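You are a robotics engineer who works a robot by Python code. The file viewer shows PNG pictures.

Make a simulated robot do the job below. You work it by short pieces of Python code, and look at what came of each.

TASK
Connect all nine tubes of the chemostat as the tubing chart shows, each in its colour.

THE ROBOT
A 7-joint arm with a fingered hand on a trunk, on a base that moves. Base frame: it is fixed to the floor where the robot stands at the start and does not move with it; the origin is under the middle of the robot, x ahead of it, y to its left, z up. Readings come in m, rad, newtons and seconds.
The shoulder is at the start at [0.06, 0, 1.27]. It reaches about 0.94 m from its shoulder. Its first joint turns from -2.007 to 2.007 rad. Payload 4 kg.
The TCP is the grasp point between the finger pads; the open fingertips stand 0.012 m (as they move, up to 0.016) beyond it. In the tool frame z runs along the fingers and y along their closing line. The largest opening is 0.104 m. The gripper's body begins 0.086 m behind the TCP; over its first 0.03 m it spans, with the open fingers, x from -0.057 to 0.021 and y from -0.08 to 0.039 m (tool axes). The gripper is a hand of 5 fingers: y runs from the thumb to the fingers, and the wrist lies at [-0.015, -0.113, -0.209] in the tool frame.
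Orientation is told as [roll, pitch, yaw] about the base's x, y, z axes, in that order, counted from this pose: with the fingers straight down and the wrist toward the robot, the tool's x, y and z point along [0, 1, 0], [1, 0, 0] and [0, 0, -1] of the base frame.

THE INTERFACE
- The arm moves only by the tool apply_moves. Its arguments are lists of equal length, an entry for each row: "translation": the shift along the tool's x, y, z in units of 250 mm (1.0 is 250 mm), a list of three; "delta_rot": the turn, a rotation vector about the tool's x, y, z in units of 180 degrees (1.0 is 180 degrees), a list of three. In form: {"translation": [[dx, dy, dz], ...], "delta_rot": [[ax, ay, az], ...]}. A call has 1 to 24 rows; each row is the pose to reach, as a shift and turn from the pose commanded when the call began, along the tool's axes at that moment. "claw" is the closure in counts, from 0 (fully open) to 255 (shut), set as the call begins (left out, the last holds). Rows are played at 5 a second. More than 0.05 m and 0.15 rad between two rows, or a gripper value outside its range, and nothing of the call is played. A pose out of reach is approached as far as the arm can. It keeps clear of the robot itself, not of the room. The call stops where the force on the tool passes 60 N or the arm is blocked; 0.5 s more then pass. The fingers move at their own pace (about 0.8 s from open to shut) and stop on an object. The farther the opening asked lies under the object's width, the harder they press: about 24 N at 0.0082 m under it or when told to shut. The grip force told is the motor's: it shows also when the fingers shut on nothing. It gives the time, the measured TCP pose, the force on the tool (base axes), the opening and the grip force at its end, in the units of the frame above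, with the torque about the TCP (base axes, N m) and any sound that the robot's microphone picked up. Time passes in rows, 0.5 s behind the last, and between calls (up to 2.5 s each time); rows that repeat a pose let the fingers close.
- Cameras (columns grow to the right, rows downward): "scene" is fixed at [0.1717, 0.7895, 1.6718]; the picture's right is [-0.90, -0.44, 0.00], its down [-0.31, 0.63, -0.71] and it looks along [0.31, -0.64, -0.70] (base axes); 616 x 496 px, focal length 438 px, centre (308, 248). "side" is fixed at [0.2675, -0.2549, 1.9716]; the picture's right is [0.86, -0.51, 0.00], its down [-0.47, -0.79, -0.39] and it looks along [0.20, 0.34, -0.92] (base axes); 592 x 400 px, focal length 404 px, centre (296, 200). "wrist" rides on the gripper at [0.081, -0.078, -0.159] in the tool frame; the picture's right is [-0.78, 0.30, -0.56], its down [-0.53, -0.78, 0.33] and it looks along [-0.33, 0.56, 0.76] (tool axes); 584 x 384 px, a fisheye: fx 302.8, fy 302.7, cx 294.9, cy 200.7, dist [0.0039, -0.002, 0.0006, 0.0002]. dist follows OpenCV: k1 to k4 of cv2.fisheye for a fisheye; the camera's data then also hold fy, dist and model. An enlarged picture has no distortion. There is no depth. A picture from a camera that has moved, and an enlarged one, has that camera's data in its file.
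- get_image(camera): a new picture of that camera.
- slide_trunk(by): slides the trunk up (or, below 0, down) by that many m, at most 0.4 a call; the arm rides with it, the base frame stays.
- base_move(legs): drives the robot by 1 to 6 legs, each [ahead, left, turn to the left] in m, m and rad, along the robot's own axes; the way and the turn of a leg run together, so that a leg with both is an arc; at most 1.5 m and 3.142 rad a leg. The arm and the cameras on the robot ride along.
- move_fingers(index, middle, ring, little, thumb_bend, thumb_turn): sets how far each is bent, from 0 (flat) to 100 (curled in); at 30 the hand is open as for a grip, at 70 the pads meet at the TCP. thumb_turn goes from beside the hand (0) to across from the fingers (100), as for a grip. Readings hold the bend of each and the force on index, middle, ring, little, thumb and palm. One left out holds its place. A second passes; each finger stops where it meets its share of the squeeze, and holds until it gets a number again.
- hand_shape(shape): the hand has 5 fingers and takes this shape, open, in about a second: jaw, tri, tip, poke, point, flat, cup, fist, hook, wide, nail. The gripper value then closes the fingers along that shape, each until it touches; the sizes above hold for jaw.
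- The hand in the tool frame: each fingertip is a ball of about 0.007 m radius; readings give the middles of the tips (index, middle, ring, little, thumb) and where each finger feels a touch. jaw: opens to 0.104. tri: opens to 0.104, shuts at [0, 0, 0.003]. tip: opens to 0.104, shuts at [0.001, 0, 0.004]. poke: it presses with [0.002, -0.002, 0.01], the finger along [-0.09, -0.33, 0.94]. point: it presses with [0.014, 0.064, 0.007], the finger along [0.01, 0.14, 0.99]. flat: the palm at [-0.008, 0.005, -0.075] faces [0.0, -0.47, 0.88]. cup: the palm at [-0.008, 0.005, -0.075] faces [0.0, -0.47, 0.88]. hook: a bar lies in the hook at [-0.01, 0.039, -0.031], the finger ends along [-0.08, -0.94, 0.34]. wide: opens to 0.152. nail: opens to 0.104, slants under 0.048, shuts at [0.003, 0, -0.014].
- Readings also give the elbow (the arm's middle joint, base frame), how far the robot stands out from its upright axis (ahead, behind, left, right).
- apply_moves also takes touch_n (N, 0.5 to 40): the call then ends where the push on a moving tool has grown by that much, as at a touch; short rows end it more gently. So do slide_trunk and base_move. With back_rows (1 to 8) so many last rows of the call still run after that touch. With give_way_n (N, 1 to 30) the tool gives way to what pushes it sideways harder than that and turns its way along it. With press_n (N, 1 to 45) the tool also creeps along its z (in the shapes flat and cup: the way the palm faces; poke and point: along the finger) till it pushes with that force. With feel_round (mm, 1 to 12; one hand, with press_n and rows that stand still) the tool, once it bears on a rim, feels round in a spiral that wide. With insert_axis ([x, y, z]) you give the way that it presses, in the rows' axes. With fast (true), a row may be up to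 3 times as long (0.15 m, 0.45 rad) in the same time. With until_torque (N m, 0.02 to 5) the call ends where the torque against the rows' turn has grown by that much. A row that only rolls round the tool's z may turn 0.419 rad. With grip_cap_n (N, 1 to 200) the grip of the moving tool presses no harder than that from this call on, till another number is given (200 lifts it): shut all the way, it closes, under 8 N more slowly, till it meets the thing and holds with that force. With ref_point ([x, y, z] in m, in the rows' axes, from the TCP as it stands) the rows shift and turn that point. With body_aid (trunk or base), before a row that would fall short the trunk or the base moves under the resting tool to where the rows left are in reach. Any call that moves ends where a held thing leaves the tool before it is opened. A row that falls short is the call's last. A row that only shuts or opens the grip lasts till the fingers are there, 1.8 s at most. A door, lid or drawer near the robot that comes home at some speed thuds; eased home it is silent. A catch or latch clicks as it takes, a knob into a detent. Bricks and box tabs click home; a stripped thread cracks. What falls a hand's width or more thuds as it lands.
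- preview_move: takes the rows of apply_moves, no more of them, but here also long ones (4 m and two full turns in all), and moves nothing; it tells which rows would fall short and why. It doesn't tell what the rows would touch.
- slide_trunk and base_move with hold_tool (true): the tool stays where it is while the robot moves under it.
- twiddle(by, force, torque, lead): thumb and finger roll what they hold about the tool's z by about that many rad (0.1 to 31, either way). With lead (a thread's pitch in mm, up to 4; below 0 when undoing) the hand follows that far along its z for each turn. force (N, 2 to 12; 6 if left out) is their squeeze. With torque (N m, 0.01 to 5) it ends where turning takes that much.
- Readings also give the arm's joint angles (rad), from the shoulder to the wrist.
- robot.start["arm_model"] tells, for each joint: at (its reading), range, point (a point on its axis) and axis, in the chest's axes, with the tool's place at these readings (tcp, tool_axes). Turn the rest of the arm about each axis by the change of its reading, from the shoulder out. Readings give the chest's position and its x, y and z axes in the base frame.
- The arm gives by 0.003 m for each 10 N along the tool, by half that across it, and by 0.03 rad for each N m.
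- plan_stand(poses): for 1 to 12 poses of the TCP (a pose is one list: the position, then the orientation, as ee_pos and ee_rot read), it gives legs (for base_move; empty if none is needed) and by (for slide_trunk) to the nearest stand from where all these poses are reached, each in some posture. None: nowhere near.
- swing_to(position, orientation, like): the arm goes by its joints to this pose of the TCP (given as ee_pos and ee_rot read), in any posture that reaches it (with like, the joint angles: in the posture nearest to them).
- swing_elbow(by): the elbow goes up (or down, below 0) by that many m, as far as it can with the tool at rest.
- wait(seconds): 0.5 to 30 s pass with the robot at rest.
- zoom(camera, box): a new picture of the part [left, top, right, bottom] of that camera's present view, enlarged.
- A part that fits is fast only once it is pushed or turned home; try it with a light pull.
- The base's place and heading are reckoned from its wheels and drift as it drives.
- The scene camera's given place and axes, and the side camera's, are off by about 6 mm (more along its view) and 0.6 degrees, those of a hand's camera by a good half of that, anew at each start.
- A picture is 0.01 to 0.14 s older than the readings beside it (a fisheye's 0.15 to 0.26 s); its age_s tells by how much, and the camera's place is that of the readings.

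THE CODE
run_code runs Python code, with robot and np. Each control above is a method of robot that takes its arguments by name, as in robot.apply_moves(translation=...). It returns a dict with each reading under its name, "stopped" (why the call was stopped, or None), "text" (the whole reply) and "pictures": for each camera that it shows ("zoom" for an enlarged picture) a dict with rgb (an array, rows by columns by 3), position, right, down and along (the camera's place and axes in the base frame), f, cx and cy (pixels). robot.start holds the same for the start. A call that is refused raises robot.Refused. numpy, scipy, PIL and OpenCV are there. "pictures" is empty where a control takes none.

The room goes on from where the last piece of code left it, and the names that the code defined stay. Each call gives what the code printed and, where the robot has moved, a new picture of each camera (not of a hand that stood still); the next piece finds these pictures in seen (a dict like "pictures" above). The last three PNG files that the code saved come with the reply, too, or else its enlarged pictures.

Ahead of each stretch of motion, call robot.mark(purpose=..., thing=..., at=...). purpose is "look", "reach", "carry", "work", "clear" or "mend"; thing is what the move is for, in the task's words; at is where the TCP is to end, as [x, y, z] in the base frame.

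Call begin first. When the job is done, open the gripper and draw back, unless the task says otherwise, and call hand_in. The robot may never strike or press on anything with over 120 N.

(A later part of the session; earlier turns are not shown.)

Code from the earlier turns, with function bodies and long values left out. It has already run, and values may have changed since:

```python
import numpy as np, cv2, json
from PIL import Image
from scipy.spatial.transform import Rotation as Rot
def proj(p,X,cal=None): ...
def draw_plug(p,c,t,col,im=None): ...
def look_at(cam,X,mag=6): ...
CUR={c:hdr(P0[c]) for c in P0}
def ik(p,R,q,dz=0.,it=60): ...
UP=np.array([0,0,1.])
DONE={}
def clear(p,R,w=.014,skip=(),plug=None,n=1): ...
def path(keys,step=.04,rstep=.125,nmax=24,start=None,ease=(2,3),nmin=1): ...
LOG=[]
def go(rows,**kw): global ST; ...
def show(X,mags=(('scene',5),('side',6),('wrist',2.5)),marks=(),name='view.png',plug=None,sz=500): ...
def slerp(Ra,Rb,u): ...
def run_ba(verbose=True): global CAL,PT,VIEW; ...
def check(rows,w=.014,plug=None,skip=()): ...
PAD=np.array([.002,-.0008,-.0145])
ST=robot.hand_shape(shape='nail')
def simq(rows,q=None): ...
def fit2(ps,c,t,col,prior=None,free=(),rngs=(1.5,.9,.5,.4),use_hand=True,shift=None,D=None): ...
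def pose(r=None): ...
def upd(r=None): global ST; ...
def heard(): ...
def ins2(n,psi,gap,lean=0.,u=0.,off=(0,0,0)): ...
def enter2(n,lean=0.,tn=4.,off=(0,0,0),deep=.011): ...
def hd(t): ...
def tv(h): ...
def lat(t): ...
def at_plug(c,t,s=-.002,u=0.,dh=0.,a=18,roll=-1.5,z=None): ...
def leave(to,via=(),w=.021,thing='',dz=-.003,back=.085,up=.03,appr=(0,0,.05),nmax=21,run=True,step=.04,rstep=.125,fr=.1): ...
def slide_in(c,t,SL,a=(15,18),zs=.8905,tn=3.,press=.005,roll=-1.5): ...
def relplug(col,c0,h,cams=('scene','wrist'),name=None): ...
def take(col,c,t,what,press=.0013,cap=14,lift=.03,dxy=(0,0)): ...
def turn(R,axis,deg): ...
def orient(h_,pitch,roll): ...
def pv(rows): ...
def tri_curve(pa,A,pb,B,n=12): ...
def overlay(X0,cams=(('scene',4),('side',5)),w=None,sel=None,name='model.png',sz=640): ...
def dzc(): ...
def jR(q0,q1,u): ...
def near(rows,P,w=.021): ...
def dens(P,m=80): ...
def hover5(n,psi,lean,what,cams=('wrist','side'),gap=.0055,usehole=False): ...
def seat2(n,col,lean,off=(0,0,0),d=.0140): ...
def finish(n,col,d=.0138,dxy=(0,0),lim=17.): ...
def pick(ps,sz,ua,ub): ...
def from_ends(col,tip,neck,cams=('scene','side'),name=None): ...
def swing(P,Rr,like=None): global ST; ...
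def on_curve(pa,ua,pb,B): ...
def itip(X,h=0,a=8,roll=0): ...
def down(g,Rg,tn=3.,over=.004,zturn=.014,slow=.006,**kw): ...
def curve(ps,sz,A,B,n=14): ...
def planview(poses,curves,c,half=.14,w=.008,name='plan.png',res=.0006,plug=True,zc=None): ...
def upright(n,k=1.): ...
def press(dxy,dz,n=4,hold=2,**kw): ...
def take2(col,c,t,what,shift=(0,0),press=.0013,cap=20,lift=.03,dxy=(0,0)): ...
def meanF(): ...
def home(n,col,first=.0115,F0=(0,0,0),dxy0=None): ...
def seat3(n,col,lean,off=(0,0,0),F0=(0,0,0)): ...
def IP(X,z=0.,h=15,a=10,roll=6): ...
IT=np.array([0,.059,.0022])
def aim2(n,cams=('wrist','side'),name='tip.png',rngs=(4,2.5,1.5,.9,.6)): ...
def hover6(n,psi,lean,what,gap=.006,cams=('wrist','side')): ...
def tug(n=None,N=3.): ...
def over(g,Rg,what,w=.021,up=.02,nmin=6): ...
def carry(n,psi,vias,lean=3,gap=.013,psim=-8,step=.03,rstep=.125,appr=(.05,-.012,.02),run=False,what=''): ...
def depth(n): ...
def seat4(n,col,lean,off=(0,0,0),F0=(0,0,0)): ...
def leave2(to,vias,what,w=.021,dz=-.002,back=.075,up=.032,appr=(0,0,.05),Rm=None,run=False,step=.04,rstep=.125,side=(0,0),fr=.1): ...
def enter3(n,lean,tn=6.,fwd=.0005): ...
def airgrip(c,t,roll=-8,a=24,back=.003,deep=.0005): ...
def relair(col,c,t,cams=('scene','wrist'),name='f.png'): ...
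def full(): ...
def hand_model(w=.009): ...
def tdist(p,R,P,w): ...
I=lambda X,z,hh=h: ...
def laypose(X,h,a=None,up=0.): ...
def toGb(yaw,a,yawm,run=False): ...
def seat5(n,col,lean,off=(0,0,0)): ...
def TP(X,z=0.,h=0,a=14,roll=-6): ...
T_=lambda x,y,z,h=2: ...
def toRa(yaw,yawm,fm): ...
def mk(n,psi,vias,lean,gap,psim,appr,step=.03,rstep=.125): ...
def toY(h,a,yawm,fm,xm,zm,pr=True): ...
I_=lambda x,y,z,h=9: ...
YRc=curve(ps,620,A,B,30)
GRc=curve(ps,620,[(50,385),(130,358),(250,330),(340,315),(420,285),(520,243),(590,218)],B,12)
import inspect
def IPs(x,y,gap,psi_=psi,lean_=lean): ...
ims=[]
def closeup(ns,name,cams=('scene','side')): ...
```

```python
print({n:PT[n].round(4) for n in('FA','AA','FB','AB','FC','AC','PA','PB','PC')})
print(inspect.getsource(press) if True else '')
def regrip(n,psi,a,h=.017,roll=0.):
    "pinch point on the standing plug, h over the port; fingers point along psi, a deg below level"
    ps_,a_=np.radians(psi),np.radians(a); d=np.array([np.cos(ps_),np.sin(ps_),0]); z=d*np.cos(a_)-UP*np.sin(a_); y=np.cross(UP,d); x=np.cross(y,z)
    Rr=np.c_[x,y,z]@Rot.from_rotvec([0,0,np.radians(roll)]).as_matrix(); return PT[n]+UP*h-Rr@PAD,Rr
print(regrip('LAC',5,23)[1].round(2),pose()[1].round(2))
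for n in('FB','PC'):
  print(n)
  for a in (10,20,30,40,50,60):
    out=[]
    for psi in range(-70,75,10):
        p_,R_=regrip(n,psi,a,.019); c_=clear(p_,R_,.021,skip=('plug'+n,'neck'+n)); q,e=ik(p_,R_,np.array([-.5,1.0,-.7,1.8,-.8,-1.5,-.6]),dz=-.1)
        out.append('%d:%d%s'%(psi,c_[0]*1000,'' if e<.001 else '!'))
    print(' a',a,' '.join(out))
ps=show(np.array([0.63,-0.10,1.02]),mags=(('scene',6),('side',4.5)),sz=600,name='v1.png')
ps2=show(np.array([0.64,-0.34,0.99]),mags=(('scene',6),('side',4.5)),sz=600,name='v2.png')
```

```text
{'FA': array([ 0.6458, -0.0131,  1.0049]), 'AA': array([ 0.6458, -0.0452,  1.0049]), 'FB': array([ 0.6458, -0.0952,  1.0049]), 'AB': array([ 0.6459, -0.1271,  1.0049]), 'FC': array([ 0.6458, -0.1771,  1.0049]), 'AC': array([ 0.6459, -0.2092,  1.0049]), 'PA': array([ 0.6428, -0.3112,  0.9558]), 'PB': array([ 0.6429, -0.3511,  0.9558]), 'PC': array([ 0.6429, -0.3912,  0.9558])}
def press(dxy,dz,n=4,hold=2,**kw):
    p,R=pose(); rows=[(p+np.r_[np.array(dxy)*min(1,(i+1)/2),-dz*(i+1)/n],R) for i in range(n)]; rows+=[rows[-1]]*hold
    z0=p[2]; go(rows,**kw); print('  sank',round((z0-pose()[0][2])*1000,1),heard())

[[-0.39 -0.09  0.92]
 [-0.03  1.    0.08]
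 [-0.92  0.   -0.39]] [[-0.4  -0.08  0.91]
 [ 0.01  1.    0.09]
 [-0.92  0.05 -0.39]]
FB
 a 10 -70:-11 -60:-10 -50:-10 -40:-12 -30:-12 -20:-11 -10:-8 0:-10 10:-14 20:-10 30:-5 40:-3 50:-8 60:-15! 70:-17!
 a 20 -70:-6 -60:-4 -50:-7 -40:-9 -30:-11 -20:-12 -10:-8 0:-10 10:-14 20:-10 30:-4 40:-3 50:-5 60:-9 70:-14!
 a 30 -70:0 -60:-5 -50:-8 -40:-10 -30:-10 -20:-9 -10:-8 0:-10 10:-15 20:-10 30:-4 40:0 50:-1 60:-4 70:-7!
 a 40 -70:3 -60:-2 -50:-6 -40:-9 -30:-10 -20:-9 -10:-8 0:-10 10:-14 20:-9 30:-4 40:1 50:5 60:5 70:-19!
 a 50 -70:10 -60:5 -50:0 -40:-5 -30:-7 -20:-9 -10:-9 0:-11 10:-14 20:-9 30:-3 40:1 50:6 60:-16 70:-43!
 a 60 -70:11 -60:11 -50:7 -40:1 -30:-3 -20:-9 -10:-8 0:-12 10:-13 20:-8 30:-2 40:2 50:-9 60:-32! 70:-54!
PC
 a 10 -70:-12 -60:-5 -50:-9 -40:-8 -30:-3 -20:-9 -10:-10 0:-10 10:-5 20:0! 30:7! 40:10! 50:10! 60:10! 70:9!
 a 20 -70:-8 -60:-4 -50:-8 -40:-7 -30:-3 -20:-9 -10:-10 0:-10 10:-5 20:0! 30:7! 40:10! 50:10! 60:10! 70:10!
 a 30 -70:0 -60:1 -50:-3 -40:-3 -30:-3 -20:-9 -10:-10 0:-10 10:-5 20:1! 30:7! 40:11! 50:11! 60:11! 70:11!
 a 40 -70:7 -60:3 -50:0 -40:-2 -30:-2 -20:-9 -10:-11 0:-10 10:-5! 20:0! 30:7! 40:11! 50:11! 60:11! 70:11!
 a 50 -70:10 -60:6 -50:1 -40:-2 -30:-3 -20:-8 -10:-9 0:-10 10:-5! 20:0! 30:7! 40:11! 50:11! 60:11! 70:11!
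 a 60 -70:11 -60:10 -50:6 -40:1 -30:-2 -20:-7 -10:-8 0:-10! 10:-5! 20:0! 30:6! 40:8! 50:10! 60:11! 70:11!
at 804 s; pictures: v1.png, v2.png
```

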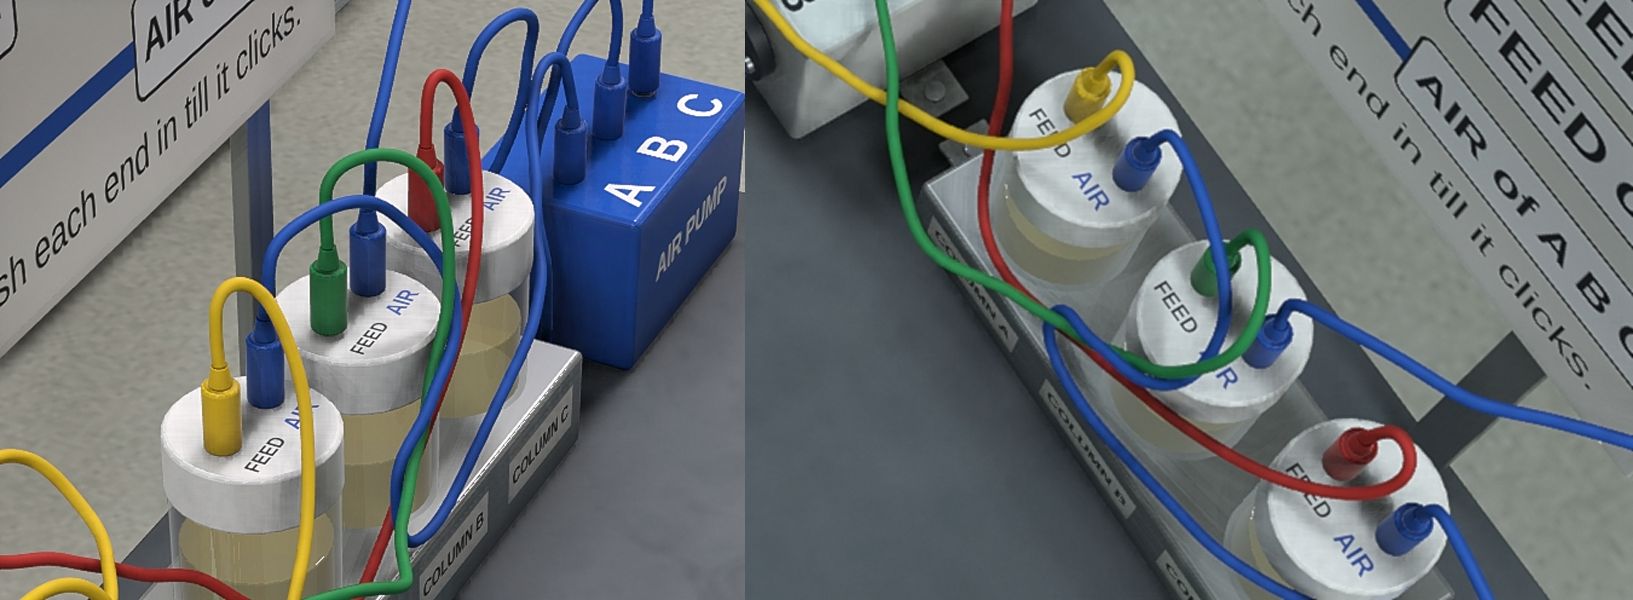

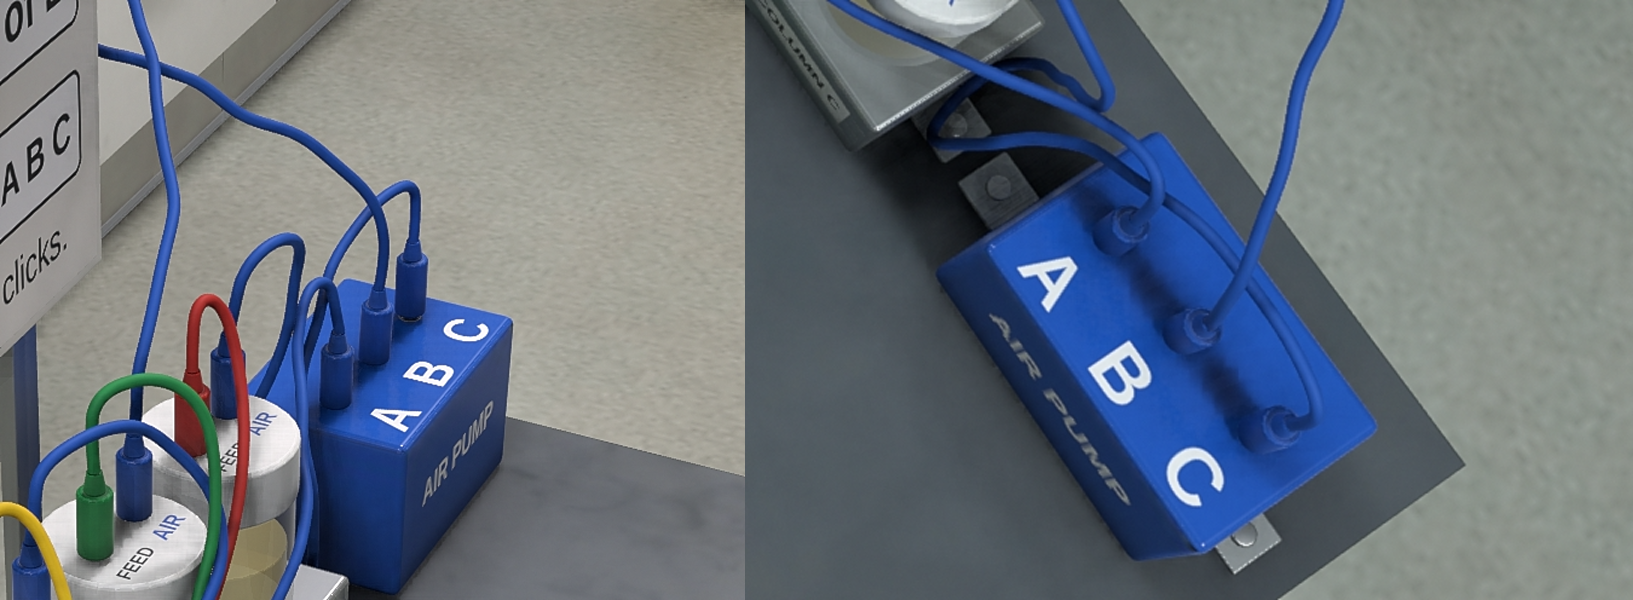

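```python
cAA=curve(ps,600,[(263,315),(268,270),(290,228),(330,207),(365,200),(400,215),(435,252),(457,300),(458,350),(435,405),(408,455),(398,500),(410,543)],
 [(1148,150),(1168,135),(1188,152),(1210,210),(1222,270),(1220,330),(1200,370),(1165,386),(1130,375),(1095,345),(1060,312),(1050,330)],n=18)
cFB=curve(ps,600,[(328,240),(326,200),(345,165),(380,153),(415,165),(440,205),(450,260),(445,330),(430,400),(418,460),(402,520),(405,575),(370,590),(320,600)],
 [(1225,255),(1248,236),(1262,255),(1260,300),(1240,345),(1200,370),(1160,370),(1110,350),(1060,320),(1010,290),(950,265),(912,225),(895,150)],n=18)
cFA=curve(ps,600,[(221,365),(216,320),(225,290),(245,283),(270,305),(293,365),(305,440),(308,510),(300,600)],
 [(1095,85),(1112,62),(1128,62),(1126,90),(1095,125),(1045,145),(990,140),(940,122),(880,90)],n=12)
cFC=curve(ps,600,[(427,145),(428,95),(443,75),(460,105),(475,180),(477,250),(462,330),(440,400),(410,480),(385,540),(365,590)],
 [(1365,440),(1395,432),(1410,455),(1395,485),(1345,496),(1280,480),(1200,435),(1130,385),(1070,330),(1020,298),(993,260)],n=14)
for nm_,c_ in (('AA',cAA),('FB',cFB),('FA',cFA),('FC',cFC)): print(nm_,c_.round(3).tolist())
```

```text
AA [[0.646, -0.048, 1.039], [0.646, -0.05, 1.053], [0.646, -0.062, 1.063], [0.642, -0.075, 1.065], [0.638, -0.088, 1.064], [0.634, -0.097, 1.062], [0.63, -0.107, 1.055], [0.625, -0.117, 1.046], [0.618, -0.123, 1.034], [0.612, -0.124, 1.024], [0.604, -0.119, 1.012], [0.598, -0.108, 1.007], [0.593, -0.096, 1.013], [0.593, -0.084, 1.006], [0.596, -0.075, 0.993], [0.602, -0.072, 0.976], [0.604, -0.069, 0.957], [0.602, -0.069, 0.94]]
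FB [[0.644, -0.096, 1.043], [0.647, -0.098, 1.056], [0.644, -0.105, 1.068], [0.635, -0.119, 1.069], [0.625, -0.126, 1.062], [0.615, -0.128, 1.048], [0.612, -0.125, 1.033], [0.608, -0.117, 1.017], [0.603, -0.105, 1.007], [0.602, -0.093, 0.993], [0.598, -0.079, 0.985], [0.594, -0.062, 0.975], [0.592, -0.049, 0.965], [0.584, -0.034, 0.96], [0.577, -0.021, 0.967], [0.575, -0.006, 0.975], [0.58, 0.008, 0.977], [0.587, 0.019, 0.976]]
FA [[0.645, -0.016, 1.037], [0.647, -0.016, 1.053], [0.648, -0.023, 1.064], [0.639, -0.031, 1.06], [0.632, -0.031, 1.047], [0.623, -0.027, 1.035], [0.618, -0.021, 1.022], [0.611, -0.011, 1.012], [0.605, -0.001, 1.004], [0.6, 0.012, 0.996], [0.594, 0.025, 0.992], [0.588, 0.038, 0.991]]
FC [[0.645, -0.178, 1.04], [0.648, -0.184, 1.059], [0.642, -0.196, 1.051], [0.632, -0.19, 1.031], [0.624, -0.177, 1.017], [0.617, -0.162, 1.01], [0.611, -0.142, 0.999], [0.607, -0.124, 0.991], [0.603, -0.103, 0.985], [0.597, -0.085, 0.988], [0.599, -0.072, 0.973], [0.604, -0.063, 0.951], [0.608, -0.054, 0.932], [0.601, -0.033, 0.942]]
at 804 s; pictures: none, as the robot has not moved
```

```python
cAB=np.array([PT['AB']+[0,0,z] for z in np.arange(.03,.09,.005)])
cPB=np.array([PT['PB']+[0,0,z] for z in np.arange(.03,.07,.005)]); cPA=np.array([PT['PA']+[0,0,z] for z in np.arange(.03,.07,.005)]); cPC=np.array([PT['PC']+[0,0,z] for z in np.arange(.045,.065,.005)])
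TUB=np.r_[dens(cAA),dens(cFB)[8:],dens(cFA),dens(cFC),cAB,cPB,cPA,cPC]
def FP(n,psi,a,az,h,rad=.010,roll=0.):
    "open index: its ball stands rad from the plug's axis on the side it comes from (az), h over the port"
    Rr=regrip(n,psi,a,0,roll)[1]; d=np.array([np.cos(np.radians(az)),np.sin(np.radians(az)),0]); return PT[n]+UP*h-d*rad-Rr@IT,Rr
for n in('FB','PC'):
  print(n)
  for a in (10,20,30,40):
    out=[]
    for psi in range(-70,5,10):
        P=FP(n,psi,a,psi+20,.0315); c_=clear(*P,.104,skip=('plug'+n,'neck'+n)); q,e=ik(*P,np.array([-.5,1.0,-.7,1.8,-.8,-1.5,-.6]),dz=-.1)
        out.append('%d:%d(%s)/%d%s'%(psi,c_[0]*1000,c_[1][-4:],tdist(*P,TUB,.104)[0],'' if e<.001 else '!'))
    print(' a',a,' '.join(out))
print(sorted(set(hand_model(.104)[0])))
```

```text
FB
 a 10 -70:12(ugAA)/13 -60:18(ugAA)/17 -50:23(ugAA)/16 -40:23(ugAB)/15 -30:21(ugAB)/14 -20:19(ugAB)/13 -10:16(ugAC)/9 0:-1(ugAC)/4
 a 20 -70:15(ugAA)/14 -60:20(ugAA)/16 -50:24(ugAB)/16 -40:23(ugAB)/15 -30:21(ugAB)/13 -20:19(ugAB)/12 -10:16(ugAC)/8 0:-1(ugAC)/4
 a 30 -70:16(ckAA)/11 -60:21(ugAA)/13 -50:24(ugAB)/14 -40:23(ugAB)/13 -30:21(ugAB)/12 -20:19(ugAB)/10 -10:16(ugAC)/7 0:-1(ugAC)/3
 a 40 -70:18(ckAA)/8 -60:23(ugAA)/10 -50:24(ugAB)/11 -40:23(ugAB)/11 -30:21(ugAB)/10 -20:19(ugAB)/8 -10:16(ugAC)/5 0:-1(ugAC)/2
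PC
 a 10 -70:6(ugPB)/7 -60:11(ugPB)/7 -50:16(ugPB)/7 -40:21(ugPB)/7 -30:24(air)/7 -20:24(air)/7 -10:24(air)/7 0:24(air)/7
 a 20 -70:8(ugPB)/7 -60:12(ugPB)/7 -50:17(ugPB)/7 -40:21(ugPB)/7 -30:24(air)/7 -20:24(air)/7 -10:24(air)/7 0:24(air)/7
 a 30 -70:10(ckPB)/7 -60:14(ugPB)/7 -50:18(ugPB)/7 -40:22(ugPB)/7 -30:24(air)/7 -20:24(air)/7 -10:24(air)/7 0:24(air)/7
 a 40 -70:11(ckPB)/7 -60:15(ckPB)/7 -50:19(ugPB)/7 -40:22(ugPB)/7 -30:24(air)/7 -20:24(air)/7 -10:24(air)/7 0:24(air)/7!
['cam', 'iDIP', 'iMCP', 'iPIP', 'itip', 'lDIP', 'lMCP', 'lPIP', 'ltip', 'mDIP', 'mMCP', 'mPIP', 'mtip', 'palm', 'rDIP', 'rMCP', 'rPIP', 'ring', 'rtip', 'tIP', 'tMCP', 'tbase', 'ttip', 'wrist']
at 804 s; pictures: none, as the robot has not moved
```

```python
p,R=pose(); A=dict(psi=-40,a=25,az=-20)
pre=FP('FB',h=.038,rad=.022,**A); far=FP('FB',h=.046,rad=.085,**A); print(pre[0],far[0])
best=[]
for x1,z1,f1 in ((.47,1.10,.3),(.49,1.10,.5),(.49,1.08,.2),(.50,1.10,.7)):
    keys=[(np.array([x1,.15,z1]),slerp(R,pre[1],f1)),(far[0]+[-.02,.01,.006],slerp(R,pre[1],.95)),pre]
    rw=path(keys,step=.042,ease=(2,4),nmax=23); rw+=[rw[-1]]; qs,e=simq(rw); dq=np.abs(np.diff(np.r_[[ST['joint angles']],qs],axis=0))
    best.append((dq.sum(),rw)); print(x1,z1,f1,len(rw),dq.sum().round(2),dq.max().round(2),qs[:,3].max().round(2),qs[-1].round(2),e)
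rows=min(best,key=lambda b:b[0])[1]; qs,e=simq(rows)
ALL=np.r_[TUB,dens(YRc),dens(GRc)]
for r,q in zip(rows,qs): print(r[0].round(3),clear(*r,.104),tdist(*r,ALL,.104),q.round(2))
print(check(rows,w=.104))
```

```text
[ 0.5857 -0.1315  1.0438] [ 0.5265 -0.11    1.0518]
0.47 1.1 0.3 18 4.34 0.1 2.53 [-0.42  0.81 -0.86  2.16 -0.45 -1.07 -0.57] 8.023685993930703e-05
0.49 1.1 0.5 18 4.17 0.12 2.5 [-0.41  0.8  -0.85  2.16 -0.45 -1.06 -0.58] 7.901666322052038e-05
0.49 1.08 0.2 18 4.16 0.09 2.49 [-0.42  0.81 -0.86  2.16 -0.45 -1.07 -0.57] 7.900957521079728e-05
0.5 1.1 0.7 18 4.34 0.14 2.48 [-0.4   0.79 -0.83  2.16 -0.45 -1.06 -0.59] 7.814212949401016e-05
[0.45  0.397 1.1  ] (0.1746, 'ACE', 'ttip') (255, 'ttip') [-1.45  0.55 -0.64  2.13  0.01 -0.7  -0.95]
[0.455 0.37  1.098] (0.1666, 'pump', 'ttip') (236, 'ttip') [-1.41  0.53 -0.64  2.18 -0.02 -0.74 -0.95]
[0.461 0.329 1.095] (0.1569, 'pump', 'ttip') (207, 'ttip') [-1.34  0.5  -0.66  2.26 -0.09 -0.8  -0.93]
[0.467 0.288 1.091] (0.1516, 'pump', 'ttip') (178, 'ttip') [-1.27  0.47 -0.67  2.32 -0.16 -0.86 -0.91]
[0.473 0.247 1.088] (0.1466, 'pump', 'ttip') (154, 'ttip') [-1.19  0.46 -0.7   2.38 -0.23 -0.92 -0.89]
[0.479 0.206 1.084] (0.14, 'pump', 'itip') (137, 'ttip') [-1.11  0.46 -0.73  2.42 -0.31 -0.98 -0.87]
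[0.484 0.165 1.081] (0.1284, 'neckIN1', 'itip') (130, 'ttip') [-1.03  0.46 -0.77  2.45 -0.38 -1.04 -0.84]
[0.489 0.124 1.077] (0.12, 'neckIN2', 'itip') (129, 'ttip') [-0.94  0.48 -0.8   2.48 -0.45 -1.09 -0.81]
[0.493 0.082 1.074] (0.1141, 'neckIN2', 'itip') (110, 'itip') [-0.85  0.51 -0.84  2.49 -0.49 -1.14 -0.79]
[0.497 0.041 1.07 ] (0.1023, 'neckIN3', 'itip') (102, 'itip') [-0.77  0.54 -0.87  2.49 -0.52 -1.17 -0.77]
[ 0.501 -0.     1.067] (0.1027, 'pump', 'itip') (89, 'itip') [-0.7   0.57 -0.89  2.48 -0.51 -1.18 -0.74]
[ 0.509 -0.04   1.062] (0.0866, 'colA', 'itip') (79, 'itip') [-0.62  0.62 -0.9   2.45 -0.5  -1.18 -0.71]
[ 0.525 -0.078  1.057] (0.0626, 'colA', 'itip') (58, 'itip') [-0.55  0.67 -0.9   2.38 -0.49 -1.16 -0.67]
[ 0.545 -0.105  1.052] (0.0491, 'colA', 'itip') (44, 'itip') [-0.49  0.73 -0.89  2.31 -0.47 -1.13 -0.63]
[ 0.564 -0.12   1.048] (0.036, 'plugFB', 'itip') (31, 'itip') [-0.45  0.77 -0.88  2.24 -0.46 -1.1  -0.6 ]
[ 0.578 -0.128  1.045] (0.0192, 'plugFB', 'itip') (18, 'itip') [-0.43  0.79 -0.87  2.19 -0.45 -1.08 -0.58]
[ 0.586 -0.132  1.044] (0.0112, 'plugFB', 'itip') (13, 'itip') [-0.42  0.81 -0.86  2.16 -0.45 -1.07 -0.57]
[ 0.586 -0.132  1.044] (0.0112, 'plugFB', 'itip') (13, 'itip') [-0.42  0.81 -0.86  2.16 -0.45 -1.07 -0.57]
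rows 18 steps [0.042 0.094] least 16 (0.0112, 'plugFB', 'itip') end (0.0112, 'plugFB', 'itip') forearm (0.205, 'table') qend [-0.42  0.81 -0.86  2.16 -0.45 -1.07 -0.57] ik 0.0001
   ['every row is in reach']
True
at 804 s; pictures: scene, wrist, side
```

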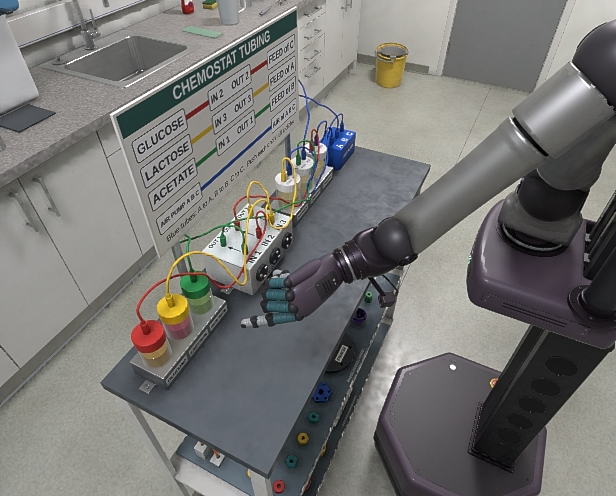

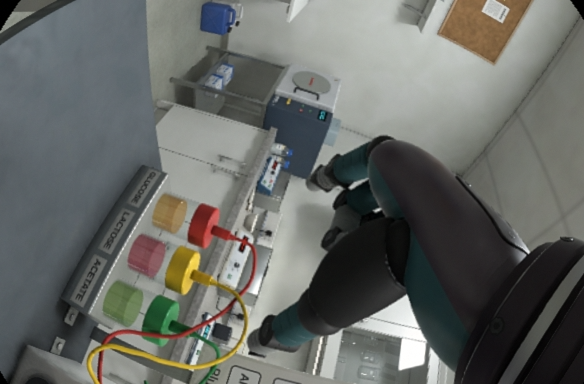

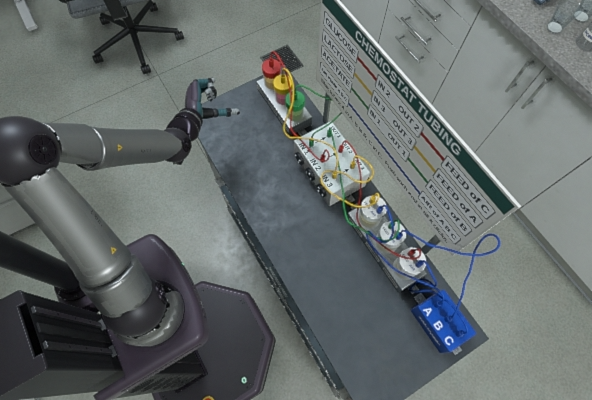

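```python
robot.mark(purpose='mend',thing='press the green tube end fully home in FEED B',at=FP('FB',h=.032,rad=.010,**A)[0].tolist())
go(rows)
p,R=pose(); it=p+R@IT; print('itip rel',(it-PT['FB'])*1000)
ps=show(PT['FB']+[-.008,.003,.03],mags=(('scene',14),('side',14),('wrist',5)),marks=[(it,.007),(PT['FB']+[0,0,.0275],.007)],sz=420,name='v1.png')
```

```text
t 807.9 stop None pos [0.5854, -0.1313, 1.0461] F [-0.5, -0.4, 1.6] T [-0.01, 0.0, 0.01] w 0.099 grip 0.0 ff [0.1, 0.0, 0.0, 0.1, 0.0, 0.0]
  q [-0.435, 0.813, -0.88, 2.164, -0.457, -1.072, -0.55] elbow [0.2926, 0.1063, 1.4165] trunk [-0.756, 0.234] tips [-0.0001, 0.0578, 0.0016] [0.0001, -0.0585, 0.0019]
  > joints allow a turn about the tool's z of: [6.283, -3.665]
  > stops so far: 1
  off [-0.1858 -0.1576  1.5977] [-0.06  0.14  0.1 ]
itip rel [-20.7291   7.6025  39.5729]
at 808 s; pictures: scene, wrist, side, v1.png
```

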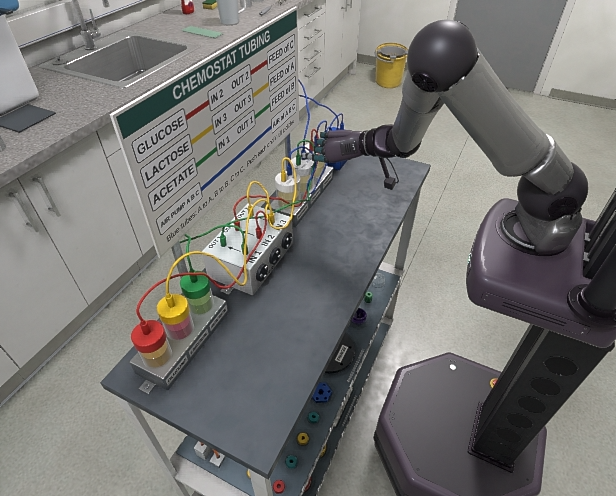

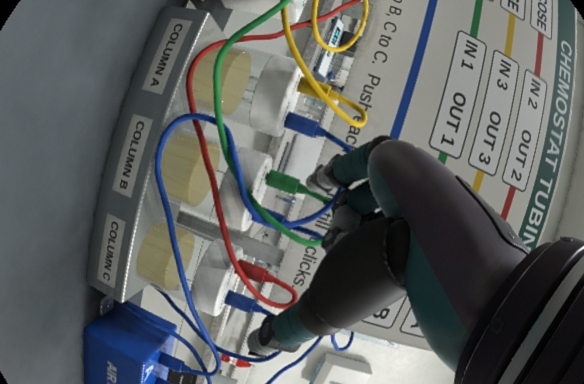

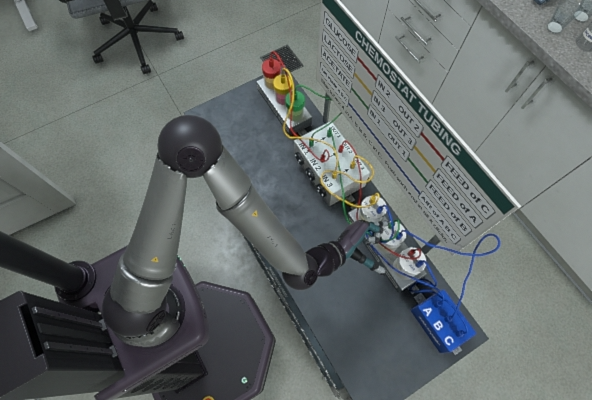

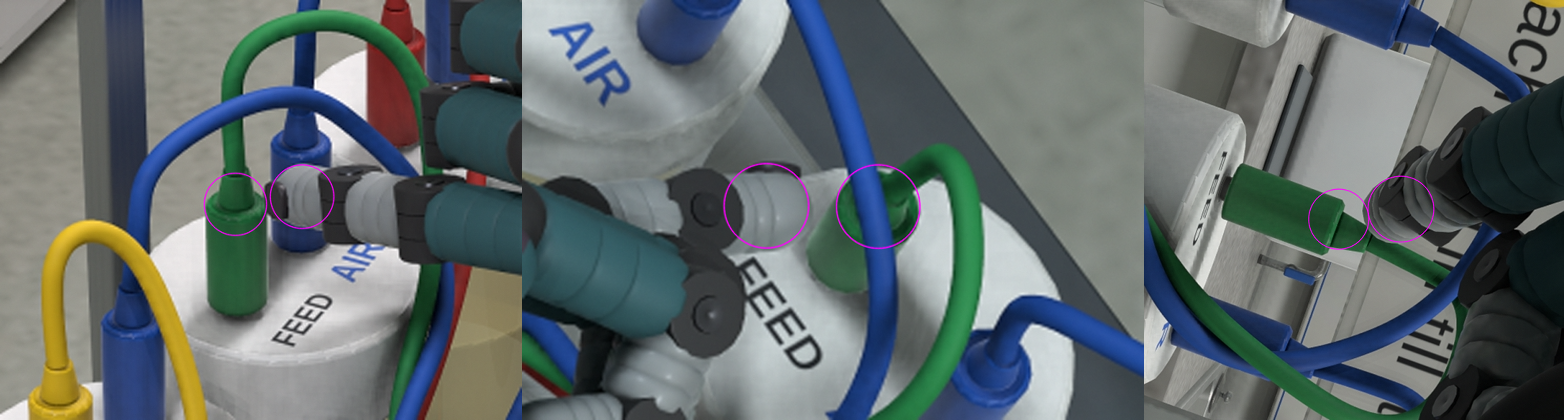

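```python
ITm=np.array([-.0001,.0578,.0016]); IT0=IT.copy(); IT=ITm.copy()
rows=[FP('FB',h=h,rad=r,**A) for r,h in((.018,.038),(.014,.0372),(.011,.0362),(.010,.035),(.0098,.0338),(.0098,.0326),(.0098,.0314),(.0098,.030),(.0098,.0286))]
robot.mark(purpose='mend',thing='press the green tube end fully home in FEED B',at=FP('FB',h=.032,rad=.010,**A)[0].tolist())
go(rows,touch_n=4.5)
def fview(n,top,name='v1.png'):
    p,R=pose(); it=p+R@IT; print('itip rel',((it-PT[n])*1000).round(1),'F',np.round(ST['contact_force'],1))
    return show(PT[n]+[-.003,.001,.02],mags=(('scene',14),('side',14),('wrist',6)),marks=[(it,.007)],sz=420,name=name)
fview('FB',.0275)
```

```text
t 810.3 stop None pos [0.5984, -0.1352, 1.0344] F [-2.6, 0.1, 3.7] T [0.14, -0.15, 0.09] w 0.0916 grip 0.0 ff [3.6, 0.0, 0.1, 0.0, 0.0, 0.0]
  q [-0.419, 0.871, -0.866, 2.119, -0.426, -1.079, -0.531] elbow [0.3053, 0.1093, 1.4005] trunk [-0.756, 0.234] tips [-0.0021, 0.0592, 0.0021] [0.0001, -0.0585, 0.0019]
  > touch: [[0.0005, 0.0604, 0.0063], -, -, -, -]
  > joints allow a turn about the tool's z of: [6.283, -3.491]
  > stops so far: 1
  off [-0.2916 -0.3757  0.1361] [ 0.08  0.05 -0.19]
itip rel [-9.2  3.  29. ] F [-2.6  0.1  3.7]
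at 811 s; pictures: scene, wrist, side, v1.png
```

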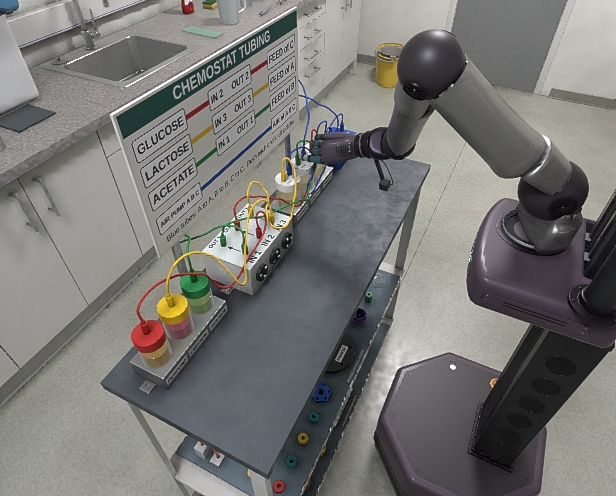

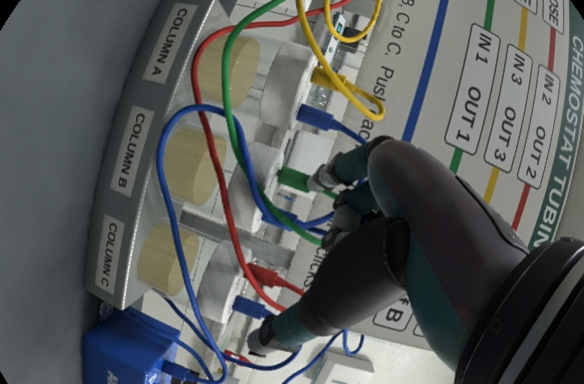

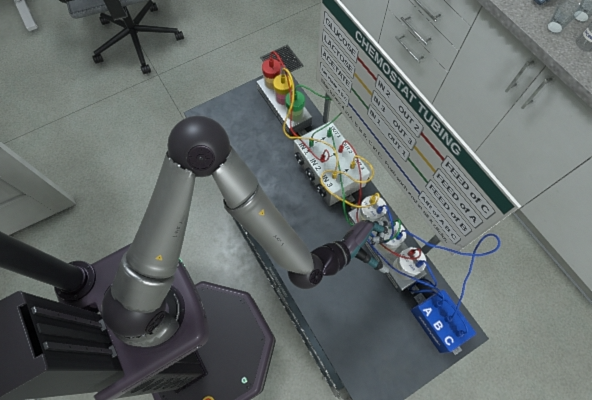

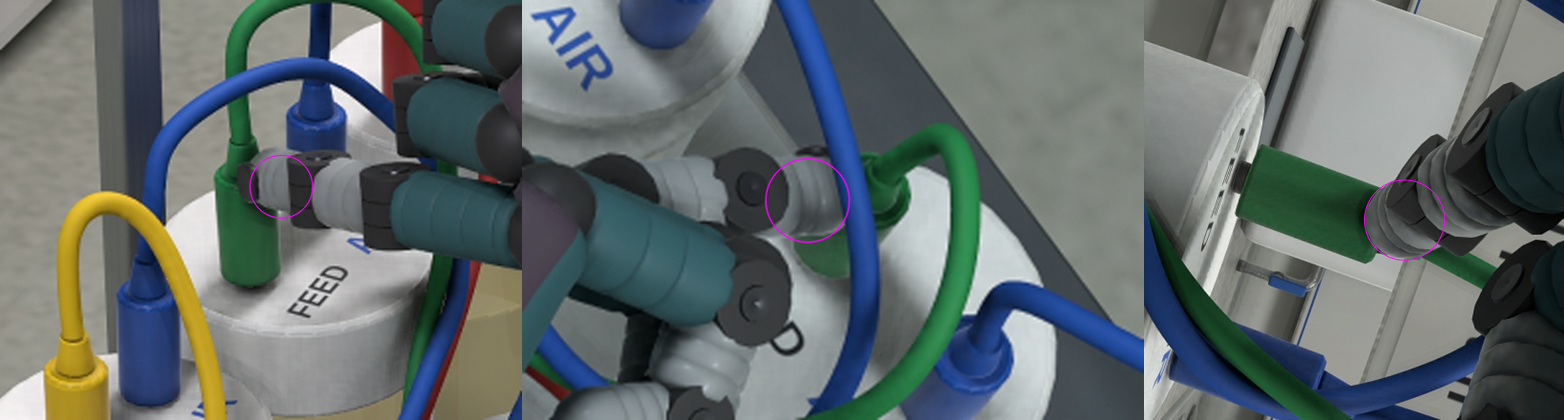

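```python
def fpress(dx,dz,dxy=(0,0),n=4,hold=3):
    p,R=pose(); D=R[:,0]*dx-UP*dz+np.r_[dxy,0]; rows=[(p+D*(i+1)/n,R) for i in range(n)]; rows+=[rows[-1]]*hold
    go(rows); F=meanF(); p,R=pose(); tip=np.array(ST['fingertips'][0]) if 'fingertips' in ST else None
    print('F',F.round(1),heard(), None if tip is None else ((p+R@tip-PT[CUR])*1000).round(1)); return F
CUR='FB'; print([k for k in ST.keys()])
F=fpress(.004,.003); fview('FB',0)
```

```text
['stopped', 'text', 'time', 'ee_pos', 'ee_rot', 'contact_force', 'torque', 'width', 'grasp_force', 'shape', 'bend', 'finger forces', 'fingertips', 'touch', 'joint angles', 'elbow', "joints allow a turn about the tool's z of", 'trunk travel left (down, up)', 'robot x, y, heading', 'stands out', 'chest position', 'chest axes', 'stops so far', 'pictures']
t 814.6 stop None pos [0.596, -0.1373, 1.0267] F [-3.9, -4.2, 1.0] T [0.03, -0.04, 0.04] w 0.0905 grip 0.0 ff [5.5, 0.0, 0.0, 0.0, 0.1, 0.0]
  q [-0.417, 0.89, -0.857, 2.121, -0.408, -1.086, -0.539] elbow [0.3084, 0.1103, 1.4005] trunk [-0.756, 0.234] tips [0.0005, 0.0554, 0.0018] [0.0001, -0.0585, 0.0019]
  > mean force: [-2.33, -2.09, 0.33]
  > touch: [[0.0036, 0.0623, 0.0078], -, -, -, -]
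  > joints allow a turn about the tool's z of: [5.236, -3.491]
  > stops so far: 1
  off [-0.686  -3.0698 -1.1898] [-0.25  0.29 -0.4 ]
Traceback (most recent call last):
  File "code375", line 6, in <module>
    F=fpress(.004,.003); fview('FB',0)
  File "code375", line 3, in fpress
    go(rows); F=meanF(); p,R=pose(); tip=np.array(ST['fingertips'][0]) if 'fingertips' in ST else None
    ~~^^^^^^
  File "code15", line 79, in go
    upd(); return r
    ~~~^^
  File "code70", line 14, in upd
    p=robot.get_image(camera=c)['pictures'][c]; p['cam']=c; CUR[c]=p
                                                            ~~~^^^
TypeError: 'str' object does not support item assignment
at 815 s; pictures: scene, wrist, side
```

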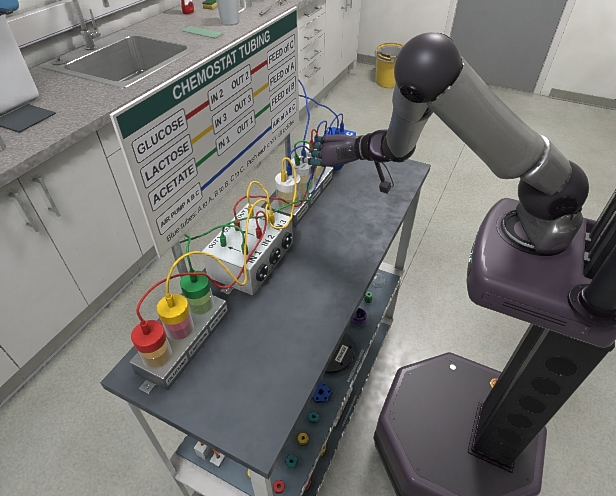

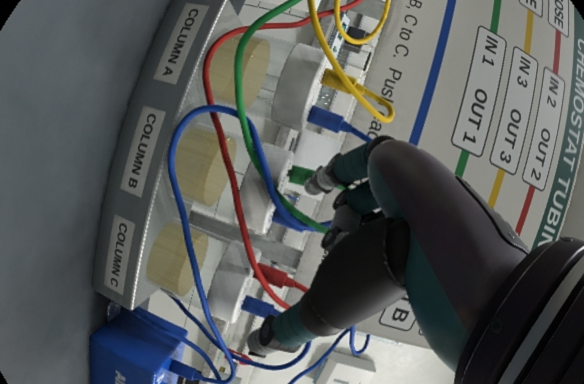

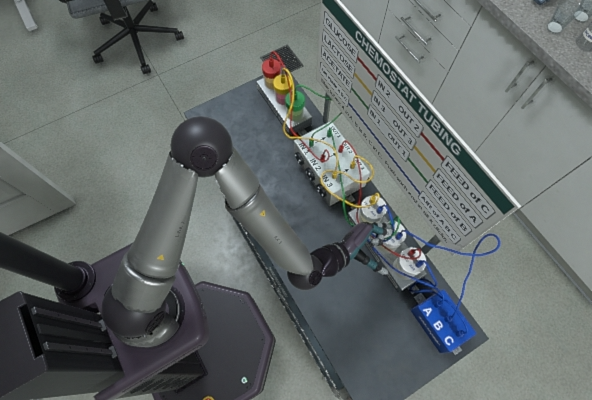

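```python
CUR={}; upd(); fview('FB',0); p,R=pose(); print(ST['fingertips'],ST['bend'],((p+R@np.array(ST['fingertips'][0])-PT['FB'])*1000).round(1)); print(ST['shape'])
```

```text
itip rel [-11.7   0.9  21. ] F [-3.9 -4.2  1. ]
[[0.0005, 0.0554, 0.0018], [-0.0092, -0.0033, -0.0467], [-0.0247, -0.0069, -0.0567], [-0.0365, -0.0069, -0.0615], [0.0001, -0.0585, 0.0019]] [33.0, 93.0, 95.0, 96.0, 34.0, 97.0] [-13.3  -0.9  20.4]
nail
at 816 s; pictures: v1.png
```

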